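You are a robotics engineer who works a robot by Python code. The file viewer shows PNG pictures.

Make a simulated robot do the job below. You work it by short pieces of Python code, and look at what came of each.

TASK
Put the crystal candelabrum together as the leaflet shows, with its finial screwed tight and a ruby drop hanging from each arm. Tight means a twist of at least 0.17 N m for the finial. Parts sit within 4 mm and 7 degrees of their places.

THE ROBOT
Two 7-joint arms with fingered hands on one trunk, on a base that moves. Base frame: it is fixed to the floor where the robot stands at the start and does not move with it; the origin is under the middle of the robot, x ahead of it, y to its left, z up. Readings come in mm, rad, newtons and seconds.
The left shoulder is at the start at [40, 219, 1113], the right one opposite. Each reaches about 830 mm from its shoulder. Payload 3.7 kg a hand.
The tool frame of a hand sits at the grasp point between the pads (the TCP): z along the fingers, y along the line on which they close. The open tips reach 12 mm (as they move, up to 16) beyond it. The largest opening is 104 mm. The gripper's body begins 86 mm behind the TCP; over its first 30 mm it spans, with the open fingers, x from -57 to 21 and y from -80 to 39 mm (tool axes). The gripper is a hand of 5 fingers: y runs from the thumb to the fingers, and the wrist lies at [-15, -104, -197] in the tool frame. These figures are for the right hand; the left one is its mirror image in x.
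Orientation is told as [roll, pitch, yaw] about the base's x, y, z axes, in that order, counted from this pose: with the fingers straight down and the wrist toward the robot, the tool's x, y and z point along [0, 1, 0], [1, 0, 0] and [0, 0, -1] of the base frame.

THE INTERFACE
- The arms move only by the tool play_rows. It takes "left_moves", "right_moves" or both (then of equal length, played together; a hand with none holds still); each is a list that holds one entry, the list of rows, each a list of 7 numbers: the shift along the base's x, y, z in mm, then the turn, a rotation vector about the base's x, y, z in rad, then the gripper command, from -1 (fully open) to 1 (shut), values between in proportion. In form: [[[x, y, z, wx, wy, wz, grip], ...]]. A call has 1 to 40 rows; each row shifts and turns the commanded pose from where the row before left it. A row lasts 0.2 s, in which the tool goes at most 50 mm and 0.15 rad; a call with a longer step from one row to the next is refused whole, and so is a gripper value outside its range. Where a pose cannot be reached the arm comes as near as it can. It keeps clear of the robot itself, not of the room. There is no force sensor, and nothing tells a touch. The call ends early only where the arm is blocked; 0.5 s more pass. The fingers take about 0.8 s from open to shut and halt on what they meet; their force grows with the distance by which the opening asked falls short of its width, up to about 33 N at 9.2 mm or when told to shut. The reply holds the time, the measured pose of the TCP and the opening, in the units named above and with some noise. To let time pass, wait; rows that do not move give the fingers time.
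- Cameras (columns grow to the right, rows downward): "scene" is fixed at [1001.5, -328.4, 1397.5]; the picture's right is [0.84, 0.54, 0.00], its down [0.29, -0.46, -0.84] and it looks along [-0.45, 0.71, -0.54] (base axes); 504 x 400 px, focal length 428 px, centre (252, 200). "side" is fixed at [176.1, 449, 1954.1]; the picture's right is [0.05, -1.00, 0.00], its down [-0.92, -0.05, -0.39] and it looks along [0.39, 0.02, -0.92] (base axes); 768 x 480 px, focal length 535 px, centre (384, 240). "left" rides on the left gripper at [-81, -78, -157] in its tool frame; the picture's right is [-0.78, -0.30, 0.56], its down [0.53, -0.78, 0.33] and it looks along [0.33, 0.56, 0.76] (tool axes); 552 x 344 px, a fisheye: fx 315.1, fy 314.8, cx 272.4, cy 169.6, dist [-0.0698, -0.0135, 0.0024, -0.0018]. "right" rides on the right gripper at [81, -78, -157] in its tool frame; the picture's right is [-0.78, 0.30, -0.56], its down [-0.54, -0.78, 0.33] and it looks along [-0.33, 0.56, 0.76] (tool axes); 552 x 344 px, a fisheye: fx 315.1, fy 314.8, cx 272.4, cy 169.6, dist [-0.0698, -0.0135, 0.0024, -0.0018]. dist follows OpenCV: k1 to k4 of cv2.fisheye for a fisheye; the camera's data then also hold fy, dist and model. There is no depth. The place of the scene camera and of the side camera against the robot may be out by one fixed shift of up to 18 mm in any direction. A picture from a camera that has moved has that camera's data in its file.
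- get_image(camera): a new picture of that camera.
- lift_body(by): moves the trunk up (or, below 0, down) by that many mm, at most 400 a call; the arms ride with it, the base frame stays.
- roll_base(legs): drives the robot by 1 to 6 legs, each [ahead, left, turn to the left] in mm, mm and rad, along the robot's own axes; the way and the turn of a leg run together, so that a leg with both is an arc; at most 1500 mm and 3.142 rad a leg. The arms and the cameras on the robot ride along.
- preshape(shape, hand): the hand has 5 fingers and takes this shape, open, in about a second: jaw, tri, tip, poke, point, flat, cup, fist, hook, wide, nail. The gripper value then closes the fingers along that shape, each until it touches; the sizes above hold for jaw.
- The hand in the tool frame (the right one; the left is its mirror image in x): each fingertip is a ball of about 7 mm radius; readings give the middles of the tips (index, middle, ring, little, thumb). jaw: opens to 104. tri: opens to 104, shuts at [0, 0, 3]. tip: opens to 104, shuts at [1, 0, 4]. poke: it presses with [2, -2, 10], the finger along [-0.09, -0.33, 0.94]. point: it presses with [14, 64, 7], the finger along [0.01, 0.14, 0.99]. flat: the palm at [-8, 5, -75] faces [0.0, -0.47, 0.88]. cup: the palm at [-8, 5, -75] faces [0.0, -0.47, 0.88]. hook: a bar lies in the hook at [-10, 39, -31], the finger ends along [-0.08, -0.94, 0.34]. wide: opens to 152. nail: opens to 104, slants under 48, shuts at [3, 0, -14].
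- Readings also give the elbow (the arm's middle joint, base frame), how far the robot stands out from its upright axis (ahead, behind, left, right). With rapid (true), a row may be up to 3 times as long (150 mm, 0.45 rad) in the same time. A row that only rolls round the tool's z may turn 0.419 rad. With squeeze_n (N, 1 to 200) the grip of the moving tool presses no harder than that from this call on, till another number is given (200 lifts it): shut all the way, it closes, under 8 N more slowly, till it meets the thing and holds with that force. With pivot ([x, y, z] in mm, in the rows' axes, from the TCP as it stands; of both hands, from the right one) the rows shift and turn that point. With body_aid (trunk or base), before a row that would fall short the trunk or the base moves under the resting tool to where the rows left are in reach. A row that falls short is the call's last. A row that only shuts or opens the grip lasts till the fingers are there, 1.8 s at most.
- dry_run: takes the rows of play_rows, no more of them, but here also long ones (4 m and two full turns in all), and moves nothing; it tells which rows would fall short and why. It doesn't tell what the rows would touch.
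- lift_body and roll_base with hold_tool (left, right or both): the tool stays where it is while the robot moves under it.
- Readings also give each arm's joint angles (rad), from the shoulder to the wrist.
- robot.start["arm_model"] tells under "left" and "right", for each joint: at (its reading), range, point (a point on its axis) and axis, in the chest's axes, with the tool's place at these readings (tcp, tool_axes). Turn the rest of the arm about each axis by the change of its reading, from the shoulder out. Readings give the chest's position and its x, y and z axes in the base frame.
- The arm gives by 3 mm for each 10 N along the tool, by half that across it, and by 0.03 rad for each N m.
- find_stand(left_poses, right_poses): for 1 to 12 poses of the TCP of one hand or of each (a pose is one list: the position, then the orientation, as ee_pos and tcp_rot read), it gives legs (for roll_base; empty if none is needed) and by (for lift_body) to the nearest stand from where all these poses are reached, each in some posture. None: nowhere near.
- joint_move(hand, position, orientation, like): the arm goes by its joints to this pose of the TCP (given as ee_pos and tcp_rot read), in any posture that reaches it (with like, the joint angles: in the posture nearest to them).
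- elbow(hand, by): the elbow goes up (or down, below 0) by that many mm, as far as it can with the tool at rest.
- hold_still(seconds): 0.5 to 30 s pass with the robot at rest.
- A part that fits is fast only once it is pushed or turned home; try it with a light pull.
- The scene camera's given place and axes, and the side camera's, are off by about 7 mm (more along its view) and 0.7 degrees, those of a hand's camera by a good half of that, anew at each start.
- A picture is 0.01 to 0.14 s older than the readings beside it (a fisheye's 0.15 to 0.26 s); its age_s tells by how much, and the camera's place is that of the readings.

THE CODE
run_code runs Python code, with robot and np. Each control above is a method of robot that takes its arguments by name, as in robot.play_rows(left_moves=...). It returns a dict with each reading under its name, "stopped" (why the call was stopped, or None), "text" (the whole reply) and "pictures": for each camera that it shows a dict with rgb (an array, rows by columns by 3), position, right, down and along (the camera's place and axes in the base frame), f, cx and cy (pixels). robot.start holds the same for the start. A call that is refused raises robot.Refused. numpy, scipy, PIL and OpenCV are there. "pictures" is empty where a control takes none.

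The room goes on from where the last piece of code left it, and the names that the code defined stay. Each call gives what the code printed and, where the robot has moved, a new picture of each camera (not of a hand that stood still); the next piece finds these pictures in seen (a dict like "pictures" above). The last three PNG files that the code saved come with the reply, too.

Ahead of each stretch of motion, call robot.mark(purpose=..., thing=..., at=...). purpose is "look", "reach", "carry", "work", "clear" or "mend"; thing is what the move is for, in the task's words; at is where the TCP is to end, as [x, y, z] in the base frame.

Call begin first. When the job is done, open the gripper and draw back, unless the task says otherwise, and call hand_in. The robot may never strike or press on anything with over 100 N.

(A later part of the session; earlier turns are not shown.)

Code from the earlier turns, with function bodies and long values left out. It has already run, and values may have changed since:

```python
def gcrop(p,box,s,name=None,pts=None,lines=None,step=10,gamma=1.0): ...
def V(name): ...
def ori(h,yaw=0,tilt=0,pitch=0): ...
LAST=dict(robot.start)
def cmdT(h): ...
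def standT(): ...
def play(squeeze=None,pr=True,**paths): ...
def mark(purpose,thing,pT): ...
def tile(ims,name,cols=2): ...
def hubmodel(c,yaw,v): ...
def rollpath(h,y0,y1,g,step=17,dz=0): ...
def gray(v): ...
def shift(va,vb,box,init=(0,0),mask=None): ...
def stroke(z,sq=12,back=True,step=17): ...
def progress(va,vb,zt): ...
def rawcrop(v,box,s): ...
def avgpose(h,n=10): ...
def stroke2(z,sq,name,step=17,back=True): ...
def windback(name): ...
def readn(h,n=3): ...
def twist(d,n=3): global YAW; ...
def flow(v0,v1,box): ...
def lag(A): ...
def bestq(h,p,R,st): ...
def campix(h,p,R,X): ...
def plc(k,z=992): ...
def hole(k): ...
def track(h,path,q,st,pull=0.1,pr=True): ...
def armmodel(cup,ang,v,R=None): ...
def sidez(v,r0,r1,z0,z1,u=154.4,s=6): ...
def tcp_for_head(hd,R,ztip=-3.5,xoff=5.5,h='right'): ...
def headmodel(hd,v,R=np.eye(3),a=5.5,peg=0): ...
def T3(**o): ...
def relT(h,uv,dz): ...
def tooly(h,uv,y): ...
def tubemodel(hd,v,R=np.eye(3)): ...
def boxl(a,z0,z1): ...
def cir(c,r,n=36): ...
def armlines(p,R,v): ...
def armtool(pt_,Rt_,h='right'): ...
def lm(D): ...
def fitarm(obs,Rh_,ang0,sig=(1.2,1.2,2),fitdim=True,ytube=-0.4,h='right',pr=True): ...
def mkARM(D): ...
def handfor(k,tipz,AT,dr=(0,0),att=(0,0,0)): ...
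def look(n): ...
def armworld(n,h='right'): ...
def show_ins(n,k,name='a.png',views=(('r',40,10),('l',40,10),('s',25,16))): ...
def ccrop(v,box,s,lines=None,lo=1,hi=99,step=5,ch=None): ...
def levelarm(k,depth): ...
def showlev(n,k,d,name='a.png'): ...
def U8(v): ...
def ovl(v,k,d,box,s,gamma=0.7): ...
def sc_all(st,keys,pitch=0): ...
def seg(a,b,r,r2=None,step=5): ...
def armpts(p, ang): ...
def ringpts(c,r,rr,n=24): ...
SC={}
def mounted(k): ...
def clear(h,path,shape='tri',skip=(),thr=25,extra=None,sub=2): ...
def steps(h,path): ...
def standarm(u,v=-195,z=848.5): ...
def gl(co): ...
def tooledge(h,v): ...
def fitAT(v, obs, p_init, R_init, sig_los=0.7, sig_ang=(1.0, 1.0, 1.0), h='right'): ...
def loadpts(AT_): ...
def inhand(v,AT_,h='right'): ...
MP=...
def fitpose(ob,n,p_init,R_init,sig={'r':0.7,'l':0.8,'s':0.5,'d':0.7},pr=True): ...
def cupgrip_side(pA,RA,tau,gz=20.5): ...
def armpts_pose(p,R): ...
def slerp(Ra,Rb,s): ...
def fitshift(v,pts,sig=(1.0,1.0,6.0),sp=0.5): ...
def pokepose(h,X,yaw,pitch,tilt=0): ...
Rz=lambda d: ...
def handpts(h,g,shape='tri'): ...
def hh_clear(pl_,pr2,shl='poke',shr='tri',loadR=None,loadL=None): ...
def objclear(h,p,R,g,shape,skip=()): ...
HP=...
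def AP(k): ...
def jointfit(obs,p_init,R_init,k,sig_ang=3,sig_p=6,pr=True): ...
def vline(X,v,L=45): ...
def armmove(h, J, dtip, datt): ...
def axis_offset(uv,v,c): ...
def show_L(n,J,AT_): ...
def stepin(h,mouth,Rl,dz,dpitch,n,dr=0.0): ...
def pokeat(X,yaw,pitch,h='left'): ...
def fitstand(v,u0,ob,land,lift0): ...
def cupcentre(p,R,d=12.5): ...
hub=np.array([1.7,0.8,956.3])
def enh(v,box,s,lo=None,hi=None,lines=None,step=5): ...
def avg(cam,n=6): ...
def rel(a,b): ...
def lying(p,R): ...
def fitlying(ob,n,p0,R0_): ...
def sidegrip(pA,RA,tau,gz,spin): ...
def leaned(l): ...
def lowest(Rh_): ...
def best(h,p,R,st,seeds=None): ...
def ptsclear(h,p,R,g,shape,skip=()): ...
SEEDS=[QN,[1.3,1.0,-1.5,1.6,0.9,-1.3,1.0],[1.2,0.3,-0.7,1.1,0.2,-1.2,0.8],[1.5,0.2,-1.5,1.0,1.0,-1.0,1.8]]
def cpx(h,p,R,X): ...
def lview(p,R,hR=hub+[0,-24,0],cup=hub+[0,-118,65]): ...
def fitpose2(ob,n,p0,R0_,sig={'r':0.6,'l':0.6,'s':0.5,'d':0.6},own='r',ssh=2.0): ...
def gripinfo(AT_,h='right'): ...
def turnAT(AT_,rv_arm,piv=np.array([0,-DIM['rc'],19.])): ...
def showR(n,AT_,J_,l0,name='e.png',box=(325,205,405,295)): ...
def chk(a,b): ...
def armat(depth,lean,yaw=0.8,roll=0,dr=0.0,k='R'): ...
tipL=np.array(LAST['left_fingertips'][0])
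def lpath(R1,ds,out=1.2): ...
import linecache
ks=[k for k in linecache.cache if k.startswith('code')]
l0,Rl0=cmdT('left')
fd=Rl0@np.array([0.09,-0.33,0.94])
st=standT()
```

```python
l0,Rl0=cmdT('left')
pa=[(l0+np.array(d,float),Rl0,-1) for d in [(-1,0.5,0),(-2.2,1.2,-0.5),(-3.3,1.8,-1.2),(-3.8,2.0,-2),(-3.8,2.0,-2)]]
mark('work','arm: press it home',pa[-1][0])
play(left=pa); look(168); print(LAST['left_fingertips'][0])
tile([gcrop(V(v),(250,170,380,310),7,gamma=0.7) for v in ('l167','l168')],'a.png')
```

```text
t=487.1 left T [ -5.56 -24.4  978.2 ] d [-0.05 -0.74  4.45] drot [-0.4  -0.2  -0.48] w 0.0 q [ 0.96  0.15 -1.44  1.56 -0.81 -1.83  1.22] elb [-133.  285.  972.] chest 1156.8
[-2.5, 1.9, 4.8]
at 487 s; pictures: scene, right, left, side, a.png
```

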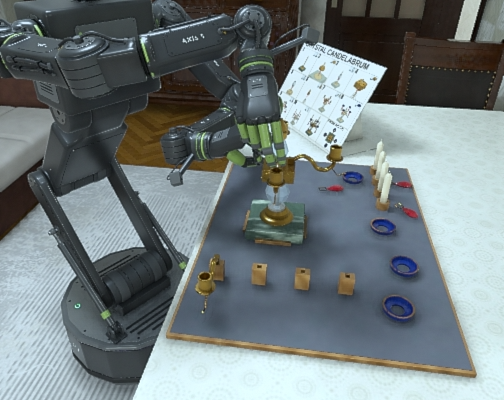

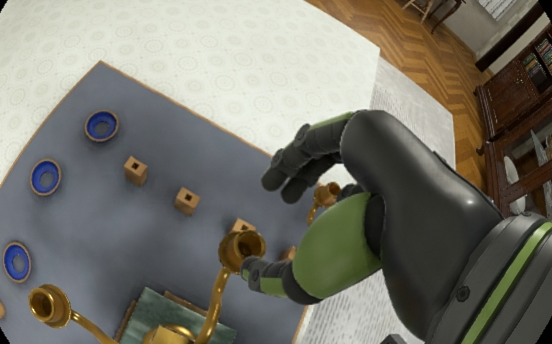

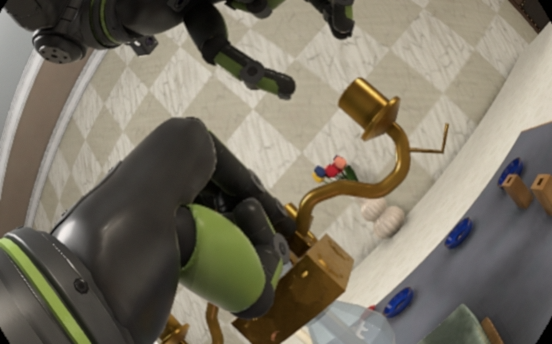

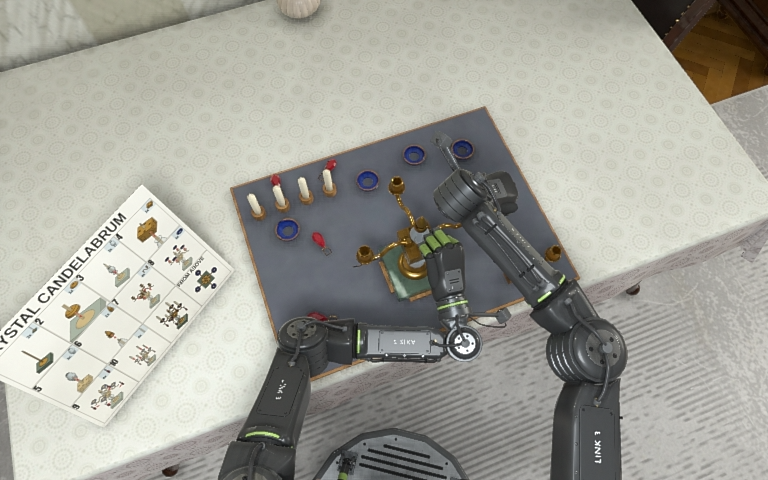

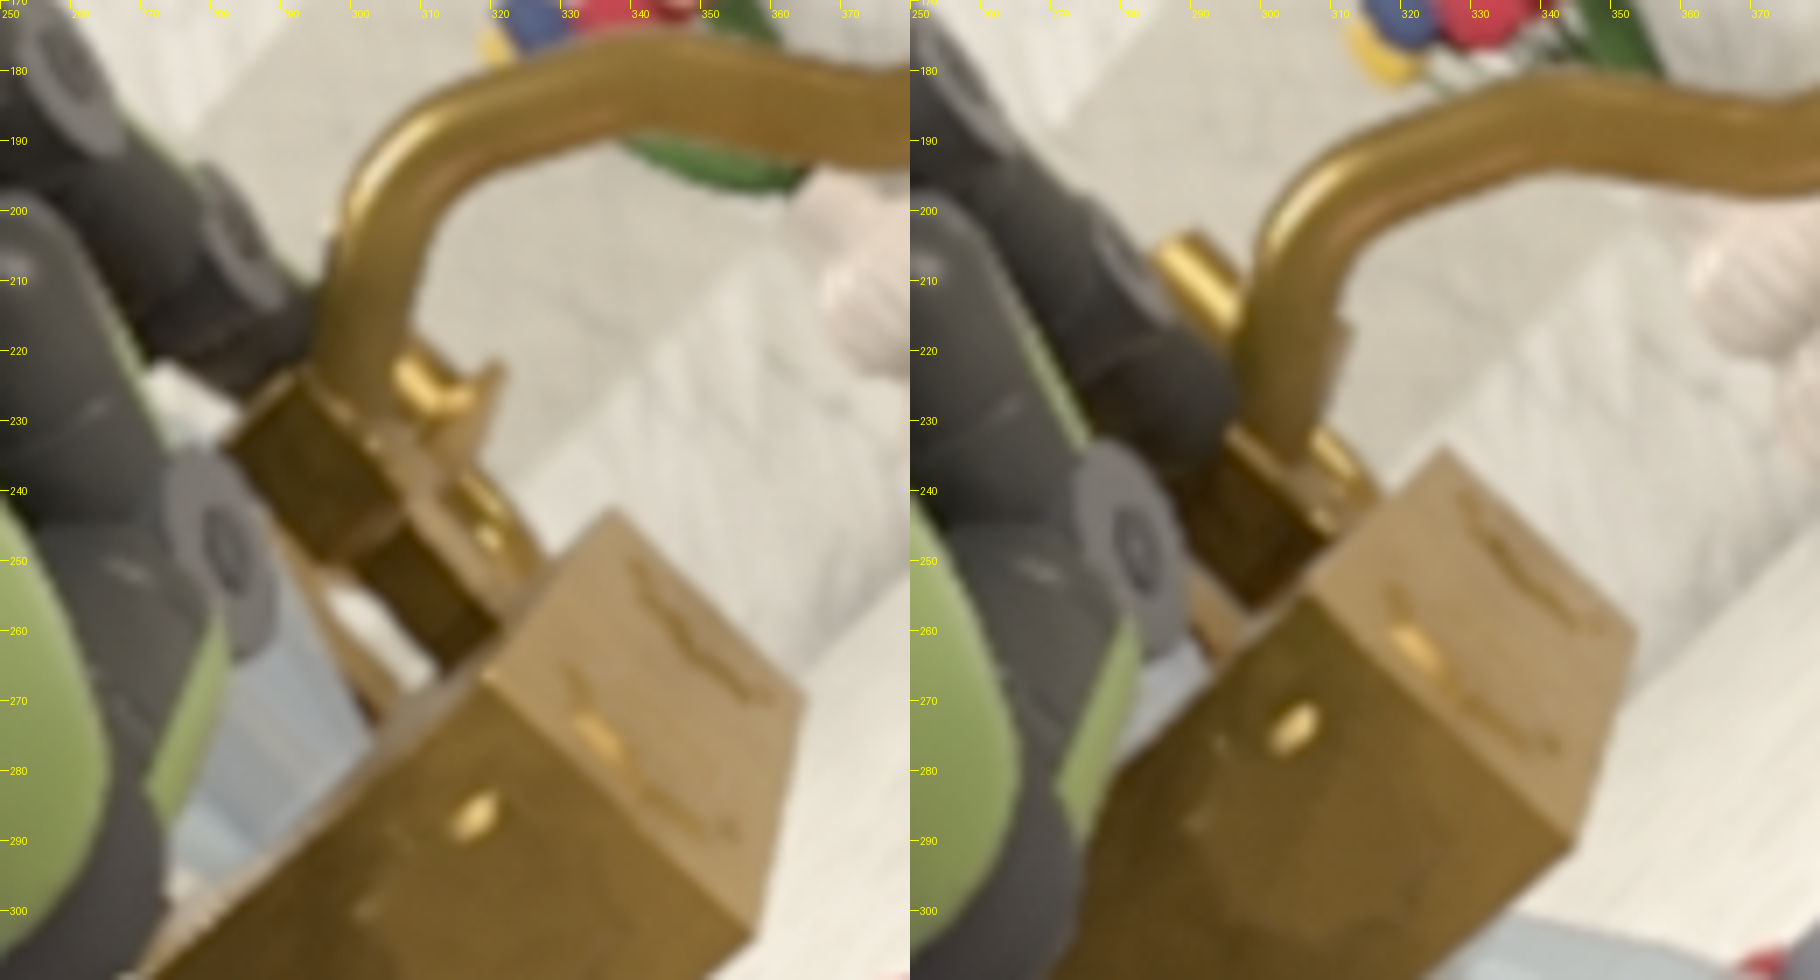

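```python
v='l168'
sh=fitshift(v,[(hub+[33.3,-33.3,0],(326.4,234.0)),(hub+[-33.3,-33.3,0],(306.5,254.7)),(hub+[33.3,-33.3,-30],(353.8,260.3)),(hub+[-33.3,-33.3,-30],(344.6,290.8))],sig=(3,3,5)); print(sh); sh=sh[0]
pH,RH=armat(25.1,0.5)
tile([gcrop(V(v),(270,200,360,295),10,gamma=0.6,step=5,lines=armlines(pH+sh,RH,v)+hubmodel(hub+sh,0.8,v)),gcrop(V(v),(325,65,465,205),7,gamma=0.7,lines=armlines(pH+sh,RH,v))],'a.png',2)
print('F cup flow scene',flow('s167','s168',(325,140,348,165)),'marble',flow('s167','s168',(245,200,310,245)),'vs 159',flow('s159','s168',(325,140,348,165)),flow('s159','s168',(245,200,310,245)))
tpl,tRl=tooledge('left','l168'); c1=tpl+tRl@np.array(LAST['left_fingertips'][0]); print('tip rel hub',np.round(c1-sh-hub,1))
```

```text
(array([ 7.75,  3.28, -0.52]), array([ 0.8, -1.4, -0.7,  0.6,  1.8, -0.5, -1.1,  0.8,  2.6,  1.1, -0.1]))
F cup flow scene (array([-0.01, -0.  ], dtype=float32), 0.999) marble (array([-0.01, -0.  ], dtype=float32), 0.997) vs 159 (array([-0.01,  0.06], dtype=float32), 0.991) (array([-0.09,  0.09], dtype=float32), 0.973)
tip rel hub [-10.5 -29.4  20.4]
at 487 s; pictures: a.png
```

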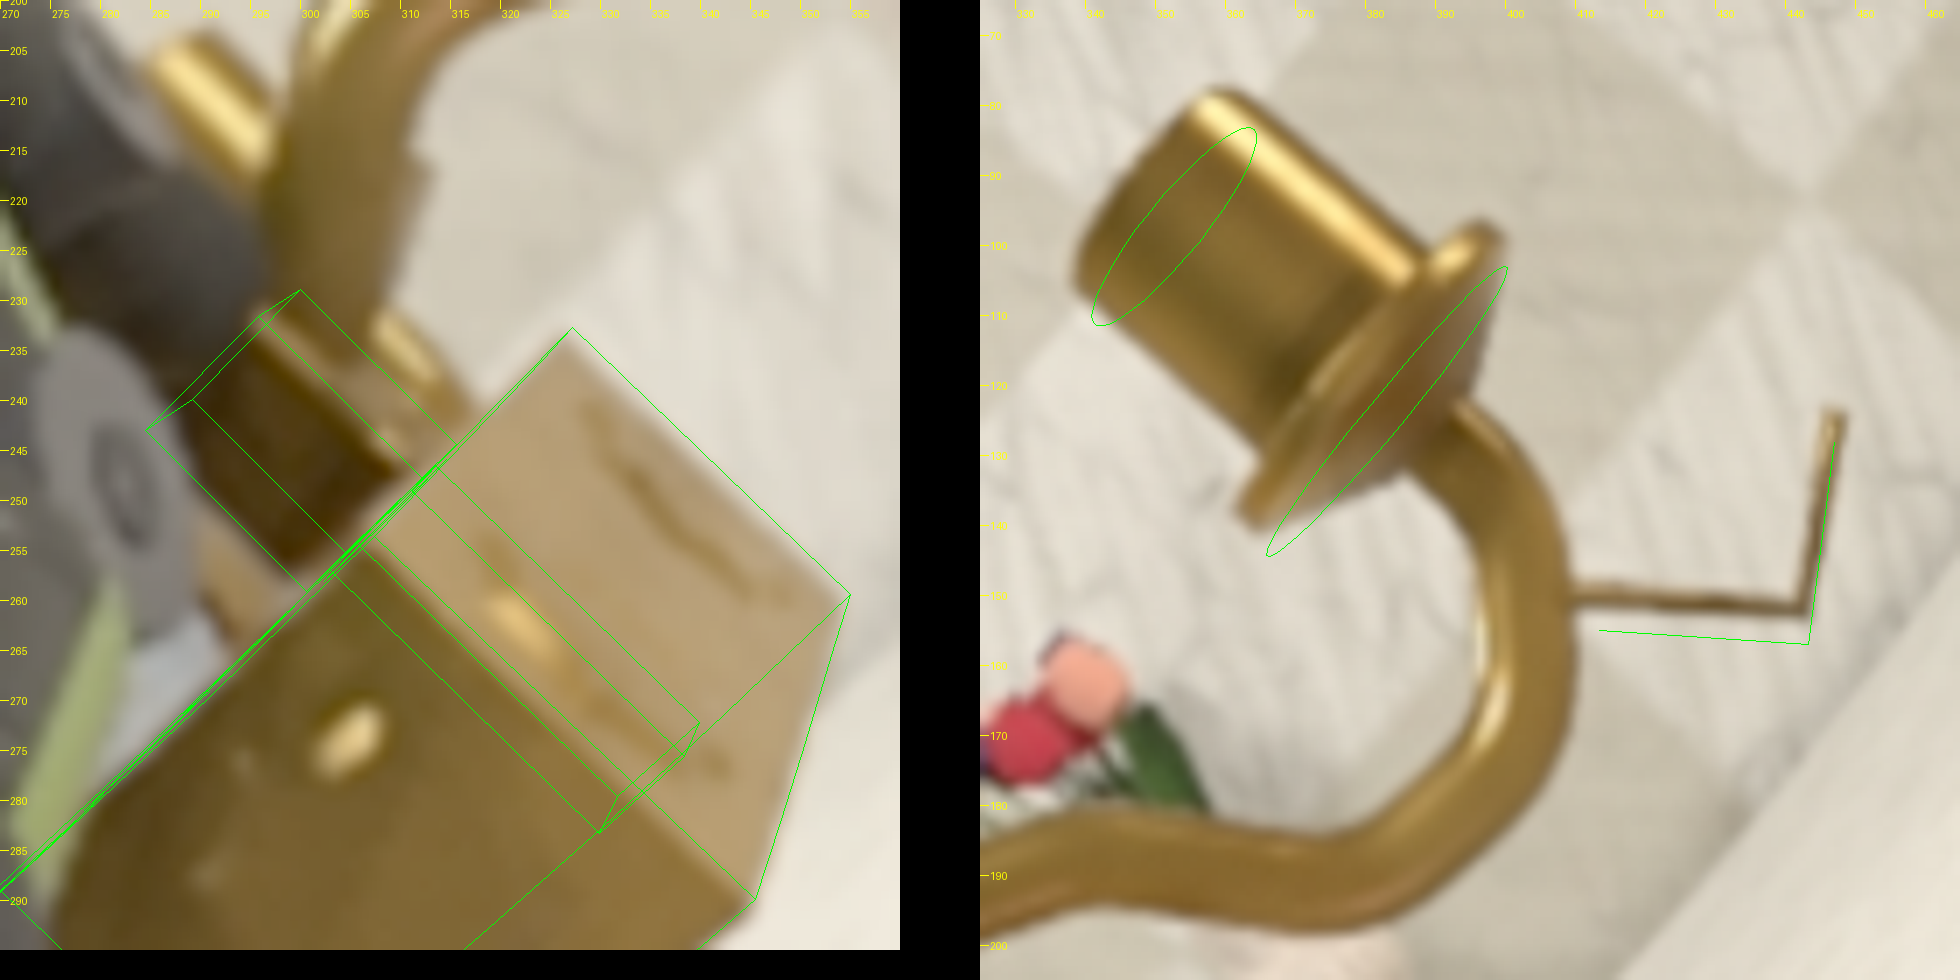

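```python
l0,Rl0=cmdT('left')
pa=[(l0+np.array(d,float),Rl0,-1) for d in [(0,0,-1.5),(-0.3,0,-3.2),(-0.5,0,-4),(-0.5,0,-4)]]
mark('work','arm: press it home',pa[-1][0])
play(left=pa); look(169); print(LAST['left_fingertips'][0])
tile([gcrop(V(v),(250,170,380,310),7,gamma=0.7) for v in ('l168','l169')],'a.png')
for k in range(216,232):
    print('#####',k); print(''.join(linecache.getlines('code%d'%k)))
```

```text
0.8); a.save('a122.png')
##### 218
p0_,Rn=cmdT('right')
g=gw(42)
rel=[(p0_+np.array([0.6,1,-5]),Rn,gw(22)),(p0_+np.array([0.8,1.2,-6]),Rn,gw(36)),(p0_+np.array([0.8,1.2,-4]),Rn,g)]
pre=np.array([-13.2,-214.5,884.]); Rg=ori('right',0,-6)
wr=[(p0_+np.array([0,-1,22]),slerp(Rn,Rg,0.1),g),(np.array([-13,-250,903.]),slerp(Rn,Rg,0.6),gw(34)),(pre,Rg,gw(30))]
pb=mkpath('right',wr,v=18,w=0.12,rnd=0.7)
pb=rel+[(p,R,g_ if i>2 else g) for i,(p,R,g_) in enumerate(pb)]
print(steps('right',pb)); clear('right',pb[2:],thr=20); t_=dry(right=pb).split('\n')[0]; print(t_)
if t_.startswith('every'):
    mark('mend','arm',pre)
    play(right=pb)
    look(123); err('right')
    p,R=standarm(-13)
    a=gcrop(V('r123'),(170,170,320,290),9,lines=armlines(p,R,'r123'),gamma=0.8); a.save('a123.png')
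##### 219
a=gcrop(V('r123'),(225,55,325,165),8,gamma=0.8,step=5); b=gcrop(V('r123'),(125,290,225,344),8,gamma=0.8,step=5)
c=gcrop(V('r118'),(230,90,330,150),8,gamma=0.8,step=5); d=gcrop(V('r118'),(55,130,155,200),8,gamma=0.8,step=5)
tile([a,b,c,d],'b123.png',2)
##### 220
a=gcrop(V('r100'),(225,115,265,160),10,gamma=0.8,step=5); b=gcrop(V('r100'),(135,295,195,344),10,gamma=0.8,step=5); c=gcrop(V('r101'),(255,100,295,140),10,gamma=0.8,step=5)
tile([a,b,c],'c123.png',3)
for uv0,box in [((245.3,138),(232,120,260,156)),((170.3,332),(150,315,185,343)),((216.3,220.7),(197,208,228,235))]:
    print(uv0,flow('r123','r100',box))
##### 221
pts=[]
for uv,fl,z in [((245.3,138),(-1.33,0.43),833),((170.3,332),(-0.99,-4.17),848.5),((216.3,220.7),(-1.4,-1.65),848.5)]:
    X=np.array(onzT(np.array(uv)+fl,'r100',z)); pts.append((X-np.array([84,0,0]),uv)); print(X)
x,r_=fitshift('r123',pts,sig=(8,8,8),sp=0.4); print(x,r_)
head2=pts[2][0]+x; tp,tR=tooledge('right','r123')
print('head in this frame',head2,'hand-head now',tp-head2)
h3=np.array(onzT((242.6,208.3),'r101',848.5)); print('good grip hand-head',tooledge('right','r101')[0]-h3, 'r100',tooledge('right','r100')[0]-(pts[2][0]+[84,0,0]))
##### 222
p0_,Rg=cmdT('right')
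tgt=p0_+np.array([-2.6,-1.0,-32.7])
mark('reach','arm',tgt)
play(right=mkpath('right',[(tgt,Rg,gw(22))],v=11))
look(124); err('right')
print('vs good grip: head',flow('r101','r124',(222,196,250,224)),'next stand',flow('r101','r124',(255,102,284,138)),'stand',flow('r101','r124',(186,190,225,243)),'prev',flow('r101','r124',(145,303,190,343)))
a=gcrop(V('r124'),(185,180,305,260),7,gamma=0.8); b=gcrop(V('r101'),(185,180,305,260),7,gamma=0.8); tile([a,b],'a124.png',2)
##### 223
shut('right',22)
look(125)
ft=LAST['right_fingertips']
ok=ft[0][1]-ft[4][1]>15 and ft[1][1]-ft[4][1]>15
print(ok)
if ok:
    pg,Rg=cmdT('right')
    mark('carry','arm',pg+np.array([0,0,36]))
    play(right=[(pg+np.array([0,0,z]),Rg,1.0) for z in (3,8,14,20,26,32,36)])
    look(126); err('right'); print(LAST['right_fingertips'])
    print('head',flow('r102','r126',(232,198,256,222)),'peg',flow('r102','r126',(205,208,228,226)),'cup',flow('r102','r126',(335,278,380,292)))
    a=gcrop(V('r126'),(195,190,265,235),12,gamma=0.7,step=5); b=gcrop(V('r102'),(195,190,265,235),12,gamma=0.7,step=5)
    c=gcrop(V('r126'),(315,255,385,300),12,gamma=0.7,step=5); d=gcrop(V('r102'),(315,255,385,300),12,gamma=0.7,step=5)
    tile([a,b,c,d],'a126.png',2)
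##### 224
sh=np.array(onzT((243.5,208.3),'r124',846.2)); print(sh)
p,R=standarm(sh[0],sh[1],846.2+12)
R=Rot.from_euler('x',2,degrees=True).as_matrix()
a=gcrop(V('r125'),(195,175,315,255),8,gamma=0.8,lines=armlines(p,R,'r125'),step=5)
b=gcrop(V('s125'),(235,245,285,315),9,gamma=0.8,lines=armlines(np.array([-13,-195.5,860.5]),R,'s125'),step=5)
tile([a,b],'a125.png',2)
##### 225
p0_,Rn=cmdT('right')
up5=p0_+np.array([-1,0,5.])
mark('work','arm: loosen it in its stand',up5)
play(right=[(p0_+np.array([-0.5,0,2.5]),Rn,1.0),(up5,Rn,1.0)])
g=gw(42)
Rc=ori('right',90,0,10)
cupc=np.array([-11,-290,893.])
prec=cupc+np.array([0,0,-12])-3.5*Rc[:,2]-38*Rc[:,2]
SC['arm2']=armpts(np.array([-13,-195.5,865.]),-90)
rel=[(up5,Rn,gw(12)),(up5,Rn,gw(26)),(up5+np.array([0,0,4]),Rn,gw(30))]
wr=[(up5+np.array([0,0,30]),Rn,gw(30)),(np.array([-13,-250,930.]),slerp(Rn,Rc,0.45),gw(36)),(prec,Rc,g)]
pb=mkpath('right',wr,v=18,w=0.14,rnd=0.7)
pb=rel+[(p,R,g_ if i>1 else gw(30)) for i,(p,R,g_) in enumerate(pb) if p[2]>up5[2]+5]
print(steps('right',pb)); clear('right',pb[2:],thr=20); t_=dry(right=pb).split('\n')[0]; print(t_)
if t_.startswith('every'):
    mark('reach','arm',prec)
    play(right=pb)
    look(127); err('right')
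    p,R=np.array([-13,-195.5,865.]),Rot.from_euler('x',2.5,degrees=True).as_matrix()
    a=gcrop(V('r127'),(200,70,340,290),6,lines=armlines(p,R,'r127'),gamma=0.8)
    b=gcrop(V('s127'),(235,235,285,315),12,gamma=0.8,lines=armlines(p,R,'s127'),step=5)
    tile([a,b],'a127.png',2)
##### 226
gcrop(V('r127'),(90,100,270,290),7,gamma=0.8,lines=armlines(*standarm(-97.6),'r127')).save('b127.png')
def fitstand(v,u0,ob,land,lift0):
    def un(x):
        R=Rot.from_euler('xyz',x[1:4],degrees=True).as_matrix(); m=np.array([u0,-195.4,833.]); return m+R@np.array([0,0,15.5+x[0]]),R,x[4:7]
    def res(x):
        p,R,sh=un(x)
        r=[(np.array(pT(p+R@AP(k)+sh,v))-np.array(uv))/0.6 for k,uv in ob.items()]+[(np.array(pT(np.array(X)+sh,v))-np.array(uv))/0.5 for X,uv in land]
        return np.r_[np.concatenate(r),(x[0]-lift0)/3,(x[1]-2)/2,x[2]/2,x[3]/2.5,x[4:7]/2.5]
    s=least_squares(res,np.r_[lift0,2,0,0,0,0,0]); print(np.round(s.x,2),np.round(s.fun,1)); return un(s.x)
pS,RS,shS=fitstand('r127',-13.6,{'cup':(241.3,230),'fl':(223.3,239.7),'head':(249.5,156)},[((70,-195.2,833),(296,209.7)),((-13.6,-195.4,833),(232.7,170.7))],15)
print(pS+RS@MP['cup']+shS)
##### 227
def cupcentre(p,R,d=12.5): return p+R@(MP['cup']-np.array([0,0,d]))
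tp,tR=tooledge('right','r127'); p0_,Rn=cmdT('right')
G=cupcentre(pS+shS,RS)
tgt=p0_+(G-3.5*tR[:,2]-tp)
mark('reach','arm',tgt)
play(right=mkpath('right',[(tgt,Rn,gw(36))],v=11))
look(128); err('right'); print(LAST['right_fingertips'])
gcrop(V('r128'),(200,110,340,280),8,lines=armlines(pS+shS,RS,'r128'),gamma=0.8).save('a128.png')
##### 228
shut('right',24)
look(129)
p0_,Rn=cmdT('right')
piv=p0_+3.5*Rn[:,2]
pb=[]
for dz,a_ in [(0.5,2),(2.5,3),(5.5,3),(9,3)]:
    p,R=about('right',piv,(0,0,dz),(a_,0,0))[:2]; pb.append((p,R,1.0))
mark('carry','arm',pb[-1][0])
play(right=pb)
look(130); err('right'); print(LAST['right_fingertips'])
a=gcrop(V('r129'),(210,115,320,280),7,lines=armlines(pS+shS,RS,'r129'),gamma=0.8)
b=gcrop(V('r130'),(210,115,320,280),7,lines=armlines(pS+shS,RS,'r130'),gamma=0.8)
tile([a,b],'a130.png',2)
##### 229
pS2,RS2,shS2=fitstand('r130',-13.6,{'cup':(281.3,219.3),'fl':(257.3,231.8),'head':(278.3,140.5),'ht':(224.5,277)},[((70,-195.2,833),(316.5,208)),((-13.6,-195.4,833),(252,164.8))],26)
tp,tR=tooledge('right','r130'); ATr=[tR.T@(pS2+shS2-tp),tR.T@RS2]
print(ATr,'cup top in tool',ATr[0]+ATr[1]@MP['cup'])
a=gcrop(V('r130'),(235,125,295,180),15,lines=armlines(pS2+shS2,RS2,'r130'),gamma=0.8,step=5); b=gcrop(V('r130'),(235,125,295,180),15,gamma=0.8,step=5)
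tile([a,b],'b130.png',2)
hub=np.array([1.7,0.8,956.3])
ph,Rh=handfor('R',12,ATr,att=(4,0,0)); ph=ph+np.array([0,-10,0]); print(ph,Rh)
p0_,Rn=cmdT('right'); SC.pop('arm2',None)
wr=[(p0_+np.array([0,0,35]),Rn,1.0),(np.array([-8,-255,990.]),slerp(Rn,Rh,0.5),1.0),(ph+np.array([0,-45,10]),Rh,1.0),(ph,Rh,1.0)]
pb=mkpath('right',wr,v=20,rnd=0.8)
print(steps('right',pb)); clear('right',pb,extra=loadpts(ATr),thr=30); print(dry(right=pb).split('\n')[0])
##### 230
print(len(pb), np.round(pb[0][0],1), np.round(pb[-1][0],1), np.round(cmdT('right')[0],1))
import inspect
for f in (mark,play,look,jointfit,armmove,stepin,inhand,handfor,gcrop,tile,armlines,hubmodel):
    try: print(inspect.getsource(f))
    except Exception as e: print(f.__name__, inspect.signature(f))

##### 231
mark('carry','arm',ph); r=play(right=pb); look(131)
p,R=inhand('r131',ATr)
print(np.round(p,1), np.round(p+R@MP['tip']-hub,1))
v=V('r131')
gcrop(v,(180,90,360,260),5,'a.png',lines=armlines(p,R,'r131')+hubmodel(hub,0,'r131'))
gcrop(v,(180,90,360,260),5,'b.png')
at 488 s; pictures: scene, side, a.png
```

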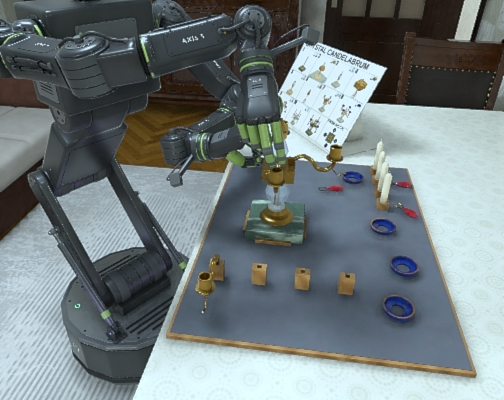

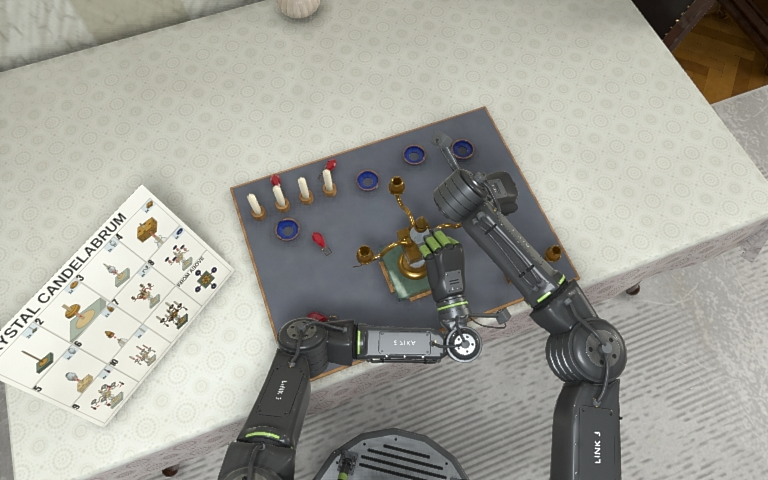

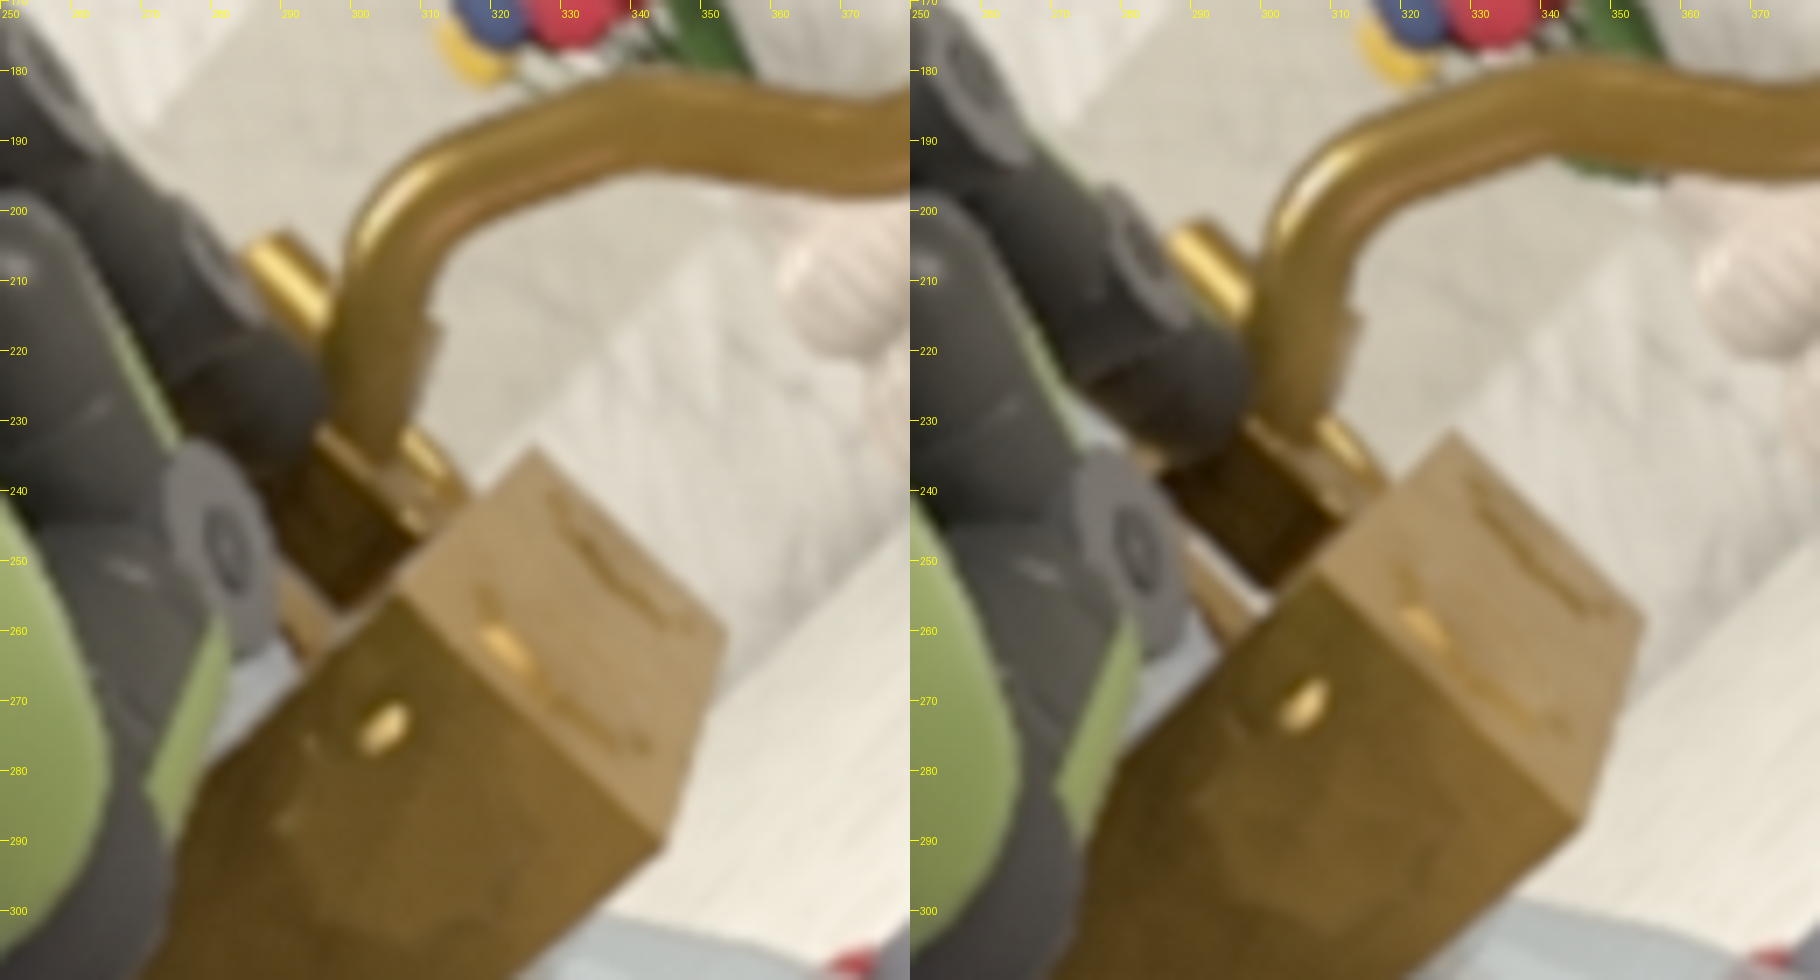

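```python
import re
out=[]
for k in range(150,218):
    L=linecache.getlines('code%d'%k)
    s=[l.strip()[:150] for l in L if re.search(r'mark\(|shut\(|ori\(|preshape|roll_base|look\(',l)]
    if s: out.append('#%d '%k+' | '.join(s))
print('\n'.join(out)[-11000:])
```

```text
#150 mark('work','arm: press it home next to its head',pr2) | shut('right',22) | look(95)
#151 mark('work','arm: press it home next to its head',pr_+np.array([0,-1,-21]))
#152 look(96)
#153 mark('work','arm: press it home next to its head',pr_+np.array([0,0,-8])) | look(97)
#154 mark('work','arm: light pull to check the fit',pl+np.array([-1,0,7])) | look(98)
#155 print(score('right',np.array([70,-214,851.3]),ori('right',0,-6),(-493,38.5,0,1160))) | print(test('right',np.array([70,-214,851.3]),ori('right',0,-6),(-493,38.5,0,1160)))
#156 print(score('right',np.array([70,-214,851.3]),ori('right',0,-6),(-493,38.5,1160,0))) | print(test('right',np.array([70,-214,851.3]),ori('right',0,-6),(-493,38.5,1160,0))[:3]) | P={'a1':(np.array([-98,-214,851.3]),ori('right',0,-6)),'a2':(np.array([-13,-214,851.3]),ori('right',0,-6)),'a3':(np.array([70,-214,851.3]),ori('right'
#158 mark('clear','arm',pl+np.array([-3,0,38])) | look(99)
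#159 mark('reach','arm',pre) | wr=[(np.array([52,-45,1028.]),ori('right',84,-9,2),g),(np.array([70,-170,985.]),ori('right',25,-6),g),(pre,ori('right',0,-6),g)] | wl=[(np.array([105,60,1062.]),ori('left',-60,10),gw(46)),(np.array([-90,235,1075.]),ori('left',-25,0),gw(46))]
#160 look(100)
#163 mark('reach','arm',pre) | look(100)
#165 print(np.abs(ori('right',0,-6)-wr[-1][1]).max())
#166 pg=np.array([69.8,-214.5,851.0]); Rg=ori('right',0,-6) | mark('reach','arm',pg) | shut('right',22) | look(101)
#167 mark('carry','arm',pg+np.array([0,0,36])) | look(102)
#171 mark('carry','arm',ph) | look(103); err('right')
#174 look(104)
#177 Q['a2_%d'%psi]=(np.array([-13,-288,871.]),ori('right',psi)); Q['N_%d'%psi]=(np.array([-116,1.5,1010.]),ori('right',psi-90)) | Q['a1_%d'%psi]=(np.array([-98,-288,871.]),ori('right',psi)); Q['L_%d'%psi]=(np.array([2,119,1010.]),ori('right',psi+180))
#178 Q['a1_-85']=(np.array([-98,-288,871.]),ori('right',-85)); Q['L_-85']=(np.array([2,119,1010.]),ori('right',95))
#180 mark('mend','arm',prek) | look(105); err('right')
#181 mark('mend','arm',tgt) | look(106); err('right'); print(pk, LAST['right_fingertips'])
#184 mark('mend','arm',tgt) | shut('right',22) | look(107); err('right')
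#185 mark('mend','arm',p0_+np.array([4,0,75])) | look(108); err('right'); print(LAST['right_fingertips'])
#188 R=ori(h,yaw,tilt,pitch); t=np.array([2 if h=='right' else -2,-2,10.]); return X-R@t,R | print(ori('left',0,0,50))
#190 mark('carry','arm',W1) | look(109); err('right'); print(LAST['right_fingertips'])
#192 mark('carry','arm',p0_+np.array([66,59,0])) | r=robot.roll_base(legs=[[float(leg[0]),float(leg[1]),0.0]]); LAST.update(r); print(r['stopped'],standT()) | mark('reach','arm',np.array([-60,100,1020.])) | r=robot.preshape(shape='poke',hand='left'); LAST.update(r); GRIP['left']=-1 | look(110)
#193 R=ori('left',y,0,pt); P_=np.array(P_,float)
#194 R=ori('left',y,0,pt); P2=np.array(P_,float)
#195 R=ori('left',y,0,pt); P2=np.array([u_,v_,z_],float)
#196 R=ori('left',y,0,pt); P2=np.array([u_,v_,z_],float)
#197 R=ori('left',y,0,pt); P2=np.array(P_,float)
#198 Pw=np.array([-62,108,958.]); Rw=ori('left',-3,0,14) | wl=[(np.array([-35,245,990.]),ori('left',-8,0,-3),-1),(np.array([-60,170,945.]),ori('left',2,0,0),-1),(Pw,Rw,-1)]
#199 Pw=np.array([-68,106,958.]); Rw=ori('left',-2,0,13) | wl=[(np.array([-42,250,985.]),ori('left',-6,0,-5),-1),(np.array([-75,172,940.]),ori('left',3,0,-2),-1),(Pw,Rw,-1)] | mark('carry','arm',ph) | look(111); err('right'); err('left')
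#203 mark('carry','arm',p1) | look(112); err('right')
#206 mark('carry','arm',p1) | look(113); err('right')
#208 mark('work','arm into the hub',p0_+np.array([0.4,-0.8,-10])) | look(114); err('right')
#209 mark('work','arm into the hub',pb[-1][0]) | look(115); err('right')
#210 pre2=np.array([-13,-288,905.]); R2g=ori('right',40,0,0) | wr=[(p0_+np.array([0,1,3])+38*up,Rn,g),(np.array([22,90,1085.]),ori('right',92,-18),g),(np.array([18,0,1100.]),ori('right',72,-12),g),(np.array([5,-15 | R=ori(h,yaw,0,pitch); t=tipL*np.array([1 if h=='left' else -1,1,1]); return X-R@t,R | pa0=mkpath('left',[(np.array([-50,70,1000.]),ori('left',-10,0,17),-1),(pp_+np.array([-10,3,8]),Rp,-1),(pp_,Rp,-1)],v=16,rnd=0.7)
#211 mark('clear','arm',pb[9][0]) | mark('reach','arm',pre2) | look(116); err('left'); err('right'); print(LAST['left_fingertips'][0])
#212 mark('work','arm: press it home',pa[-1][0]) | look(117); err('left'); print(LAST['left_fingertips'][0])
#213 mark('work','arm: press it home',pl+np.array([0,0,-3.5])) | wl=[(pl+np.array([-3,5,40]),Rl,-1),(np.array([-15,110,1065.]),ori('left',-22,0,10),-1),(park,ori('left',-25,0,0),-1)] | mark('clear','arm',park) | look(118)
#214 mark('reach','arm',tgt) | shut('right',22) | look(119); err('right')
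#215 mark('carry','arm',pb[-1][0]) | look(120); err('right'); print(LAST['right_fingertips'])
#216 mark('mend','arm',pb[-1][0]) | look(121); err('right'); print(LAST['right_fingertips'])
#217 mark('carry','arm',pb[-1][0]) | look(122); err('right'); print(LAST['right_fingertips'])
at 488 s; pictures: none, as the robot has not moved
```

```python
out=[]
for k in range(289,303):
    out.append('#%d\n'%k+''.join(linecache.getlines('code%d'%k)))
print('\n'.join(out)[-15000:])
```

```text
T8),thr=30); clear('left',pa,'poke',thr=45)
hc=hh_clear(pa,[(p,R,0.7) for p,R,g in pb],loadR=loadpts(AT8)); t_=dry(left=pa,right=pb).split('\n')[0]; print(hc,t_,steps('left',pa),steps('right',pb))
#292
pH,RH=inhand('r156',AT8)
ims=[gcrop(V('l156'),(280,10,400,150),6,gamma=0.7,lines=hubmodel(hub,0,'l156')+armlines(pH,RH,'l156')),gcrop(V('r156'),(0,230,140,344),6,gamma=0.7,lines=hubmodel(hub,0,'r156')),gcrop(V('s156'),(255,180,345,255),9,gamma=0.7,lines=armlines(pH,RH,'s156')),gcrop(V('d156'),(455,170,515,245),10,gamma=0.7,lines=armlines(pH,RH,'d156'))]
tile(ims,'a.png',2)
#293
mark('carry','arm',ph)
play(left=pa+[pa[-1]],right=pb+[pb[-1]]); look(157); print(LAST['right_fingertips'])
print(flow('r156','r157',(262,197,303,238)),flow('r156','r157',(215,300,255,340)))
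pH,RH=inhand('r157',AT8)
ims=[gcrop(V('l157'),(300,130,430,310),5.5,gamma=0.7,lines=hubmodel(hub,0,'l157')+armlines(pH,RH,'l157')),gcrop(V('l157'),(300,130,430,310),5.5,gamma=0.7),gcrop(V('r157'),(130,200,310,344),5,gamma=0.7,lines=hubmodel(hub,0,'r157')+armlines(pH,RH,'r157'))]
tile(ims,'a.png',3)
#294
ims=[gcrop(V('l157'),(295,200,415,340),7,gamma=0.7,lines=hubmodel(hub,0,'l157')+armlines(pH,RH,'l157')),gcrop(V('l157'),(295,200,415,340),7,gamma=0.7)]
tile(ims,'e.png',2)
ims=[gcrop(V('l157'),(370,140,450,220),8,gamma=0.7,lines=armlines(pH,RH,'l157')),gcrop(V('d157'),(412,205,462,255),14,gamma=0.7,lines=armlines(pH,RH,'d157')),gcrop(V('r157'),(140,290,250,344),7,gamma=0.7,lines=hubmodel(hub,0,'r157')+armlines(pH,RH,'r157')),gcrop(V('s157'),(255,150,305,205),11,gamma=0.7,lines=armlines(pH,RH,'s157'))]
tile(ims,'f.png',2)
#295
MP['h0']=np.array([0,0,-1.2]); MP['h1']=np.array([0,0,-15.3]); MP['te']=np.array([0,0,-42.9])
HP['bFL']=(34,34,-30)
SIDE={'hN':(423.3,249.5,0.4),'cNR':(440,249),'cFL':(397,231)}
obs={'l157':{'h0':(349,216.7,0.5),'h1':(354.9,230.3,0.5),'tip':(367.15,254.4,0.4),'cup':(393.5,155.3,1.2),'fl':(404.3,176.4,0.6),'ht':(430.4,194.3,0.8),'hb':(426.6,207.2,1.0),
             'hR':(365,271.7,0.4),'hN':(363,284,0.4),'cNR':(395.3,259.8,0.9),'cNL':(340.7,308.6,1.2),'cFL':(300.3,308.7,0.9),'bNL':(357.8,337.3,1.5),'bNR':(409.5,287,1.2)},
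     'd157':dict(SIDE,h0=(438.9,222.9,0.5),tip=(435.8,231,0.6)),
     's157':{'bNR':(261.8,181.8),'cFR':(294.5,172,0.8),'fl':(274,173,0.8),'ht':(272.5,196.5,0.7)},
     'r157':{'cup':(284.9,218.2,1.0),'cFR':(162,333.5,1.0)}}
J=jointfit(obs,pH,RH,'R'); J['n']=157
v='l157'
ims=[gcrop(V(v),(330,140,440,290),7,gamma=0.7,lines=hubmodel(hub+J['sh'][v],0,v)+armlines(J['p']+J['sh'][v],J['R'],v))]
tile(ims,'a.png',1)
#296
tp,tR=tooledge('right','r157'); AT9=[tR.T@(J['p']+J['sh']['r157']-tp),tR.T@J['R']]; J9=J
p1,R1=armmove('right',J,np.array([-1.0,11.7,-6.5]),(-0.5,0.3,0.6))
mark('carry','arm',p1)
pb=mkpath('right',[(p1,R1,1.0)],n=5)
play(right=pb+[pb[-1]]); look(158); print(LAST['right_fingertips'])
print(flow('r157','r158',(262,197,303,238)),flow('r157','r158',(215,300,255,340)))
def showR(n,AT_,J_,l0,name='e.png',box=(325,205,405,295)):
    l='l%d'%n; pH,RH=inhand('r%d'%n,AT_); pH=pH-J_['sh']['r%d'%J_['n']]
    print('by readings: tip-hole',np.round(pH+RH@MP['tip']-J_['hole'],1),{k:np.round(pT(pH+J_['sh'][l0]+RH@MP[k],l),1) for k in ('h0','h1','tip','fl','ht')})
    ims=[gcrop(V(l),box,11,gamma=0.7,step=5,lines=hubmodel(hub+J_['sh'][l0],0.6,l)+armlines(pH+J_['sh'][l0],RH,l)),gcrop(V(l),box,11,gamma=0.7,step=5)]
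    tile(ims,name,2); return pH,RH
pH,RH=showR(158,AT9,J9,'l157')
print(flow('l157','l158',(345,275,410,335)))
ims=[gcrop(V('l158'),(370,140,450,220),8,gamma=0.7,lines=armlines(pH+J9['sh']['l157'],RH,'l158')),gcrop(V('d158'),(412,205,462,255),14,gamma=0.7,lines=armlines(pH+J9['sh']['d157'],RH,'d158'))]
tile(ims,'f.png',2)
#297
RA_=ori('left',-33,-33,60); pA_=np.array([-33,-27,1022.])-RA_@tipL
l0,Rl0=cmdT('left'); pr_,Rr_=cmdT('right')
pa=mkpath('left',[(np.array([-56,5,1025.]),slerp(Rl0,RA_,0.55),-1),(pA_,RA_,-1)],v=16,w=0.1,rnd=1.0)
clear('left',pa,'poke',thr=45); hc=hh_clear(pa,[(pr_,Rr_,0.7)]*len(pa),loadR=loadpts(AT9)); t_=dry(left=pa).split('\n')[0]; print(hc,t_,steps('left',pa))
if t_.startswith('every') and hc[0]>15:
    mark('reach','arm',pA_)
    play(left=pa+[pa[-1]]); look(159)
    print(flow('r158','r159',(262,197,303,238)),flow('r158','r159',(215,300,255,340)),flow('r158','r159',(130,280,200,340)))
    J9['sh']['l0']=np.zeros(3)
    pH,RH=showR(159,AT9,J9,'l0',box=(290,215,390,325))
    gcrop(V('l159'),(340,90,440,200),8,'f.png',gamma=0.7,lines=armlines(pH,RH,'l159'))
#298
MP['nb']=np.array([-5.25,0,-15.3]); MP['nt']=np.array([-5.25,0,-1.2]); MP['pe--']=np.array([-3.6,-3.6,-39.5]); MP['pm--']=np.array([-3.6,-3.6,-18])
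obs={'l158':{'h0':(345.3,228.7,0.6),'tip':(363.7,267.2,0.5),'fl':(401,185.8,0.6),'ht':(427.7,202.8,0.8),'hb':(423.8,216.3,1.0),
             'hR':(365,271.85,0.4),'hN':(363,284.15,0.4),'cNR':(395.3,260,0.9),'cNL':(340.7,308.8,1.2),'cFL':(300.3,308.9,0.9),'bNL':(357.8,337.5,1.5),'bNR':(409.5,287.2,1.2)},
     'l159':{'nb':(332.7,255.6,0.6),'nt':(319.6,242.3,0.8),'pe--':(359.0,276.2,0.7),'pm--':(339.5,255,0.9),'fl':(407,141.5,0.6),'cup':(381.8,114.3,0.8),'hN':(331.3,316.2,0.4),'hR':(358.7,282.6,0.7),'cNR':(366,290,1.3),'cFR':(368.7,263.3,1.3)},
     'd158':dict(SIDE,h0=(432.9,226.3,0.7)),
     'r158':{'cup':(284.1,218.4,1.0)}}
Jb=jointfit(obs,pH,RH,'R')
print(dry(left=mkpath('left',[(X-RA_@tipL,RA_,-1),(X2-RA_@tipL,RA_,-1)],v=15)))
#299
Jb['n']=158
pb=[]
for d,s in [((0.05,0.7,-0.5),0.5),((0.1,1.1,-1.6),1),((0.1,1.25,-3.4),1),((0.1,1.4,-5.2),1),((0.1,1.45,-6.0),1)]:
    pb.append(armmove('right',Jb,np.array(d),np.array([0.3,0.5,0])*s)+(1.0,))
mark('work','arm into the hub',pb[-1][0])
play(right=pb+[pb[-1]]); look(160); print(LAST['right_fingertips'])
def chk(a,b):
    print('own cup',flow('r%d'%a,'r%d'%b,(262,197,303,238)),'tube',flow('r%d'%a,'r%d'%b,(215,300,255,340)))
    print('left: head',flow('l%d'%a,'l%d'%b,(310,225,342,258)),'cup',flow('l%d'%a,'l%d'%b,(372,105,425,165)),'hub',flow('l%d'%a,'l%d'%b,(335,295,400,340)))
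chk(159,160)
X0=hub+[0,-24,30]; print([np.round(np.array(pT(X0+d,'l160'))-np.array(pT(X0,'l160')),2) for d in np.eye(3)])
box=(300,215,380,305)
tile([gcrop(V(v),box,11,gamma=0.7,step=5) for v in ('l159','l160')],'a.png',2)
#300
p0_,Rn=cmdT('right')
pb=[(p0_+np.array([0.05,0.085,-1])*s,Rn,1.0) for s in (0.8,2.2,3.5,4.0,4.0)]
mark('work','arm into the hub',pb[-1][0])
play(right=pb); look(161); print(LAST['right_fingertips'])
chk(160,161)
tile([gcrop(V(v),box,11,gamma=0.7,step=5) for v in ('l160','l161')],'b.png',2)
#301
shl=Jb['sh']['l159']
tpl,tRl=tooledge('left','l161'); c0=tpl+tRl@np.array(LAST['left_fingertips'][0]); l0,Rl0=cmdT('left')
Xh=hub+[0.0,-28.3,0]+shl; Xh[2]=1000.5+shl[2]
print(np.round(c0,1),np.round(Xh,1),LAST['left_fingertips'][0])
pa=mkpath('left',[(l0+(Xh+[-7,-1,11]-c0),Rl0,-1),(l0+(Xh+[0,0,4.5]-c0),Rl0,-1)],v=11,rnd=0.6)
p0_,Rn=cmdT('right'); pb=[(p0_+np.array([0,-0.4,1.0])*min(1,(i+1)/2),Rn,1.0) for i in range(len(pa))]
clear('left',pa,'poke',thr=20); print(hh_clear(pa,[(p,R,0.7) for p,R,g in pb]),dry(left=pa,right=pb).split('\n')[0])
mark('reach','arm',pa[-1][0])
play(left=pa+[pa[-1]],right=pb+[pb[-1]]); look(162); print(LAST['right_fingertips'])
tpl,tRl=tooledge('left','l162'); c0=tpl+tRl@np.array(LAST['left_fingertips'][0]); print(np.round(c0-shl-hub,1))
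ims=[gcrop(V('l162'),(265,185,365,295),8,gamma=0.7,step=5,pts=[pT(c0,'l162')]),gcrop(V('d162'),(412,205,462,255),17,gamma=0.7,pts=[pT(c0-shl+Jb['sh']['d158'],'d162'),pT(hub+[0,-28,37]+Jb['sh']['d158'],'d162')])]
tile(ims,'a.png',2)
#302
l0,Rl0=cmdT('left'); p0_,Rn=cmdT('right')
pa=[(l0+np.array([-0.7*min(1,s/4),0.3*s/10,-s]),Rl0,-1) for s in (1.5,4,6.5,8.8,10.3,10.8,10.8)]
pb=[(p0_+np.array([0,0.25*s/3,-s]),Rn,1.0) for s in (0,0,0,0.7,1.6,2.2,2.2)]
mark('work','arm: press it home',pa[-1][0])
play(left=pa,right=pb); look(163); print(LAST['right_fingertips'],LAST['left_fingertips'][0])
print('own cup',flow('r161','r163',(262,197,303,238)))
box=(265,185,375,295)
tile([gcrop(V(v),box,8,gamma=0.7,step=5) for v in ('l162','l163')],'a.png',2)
at 488 s; pictures: none, as the robot has not moved
```

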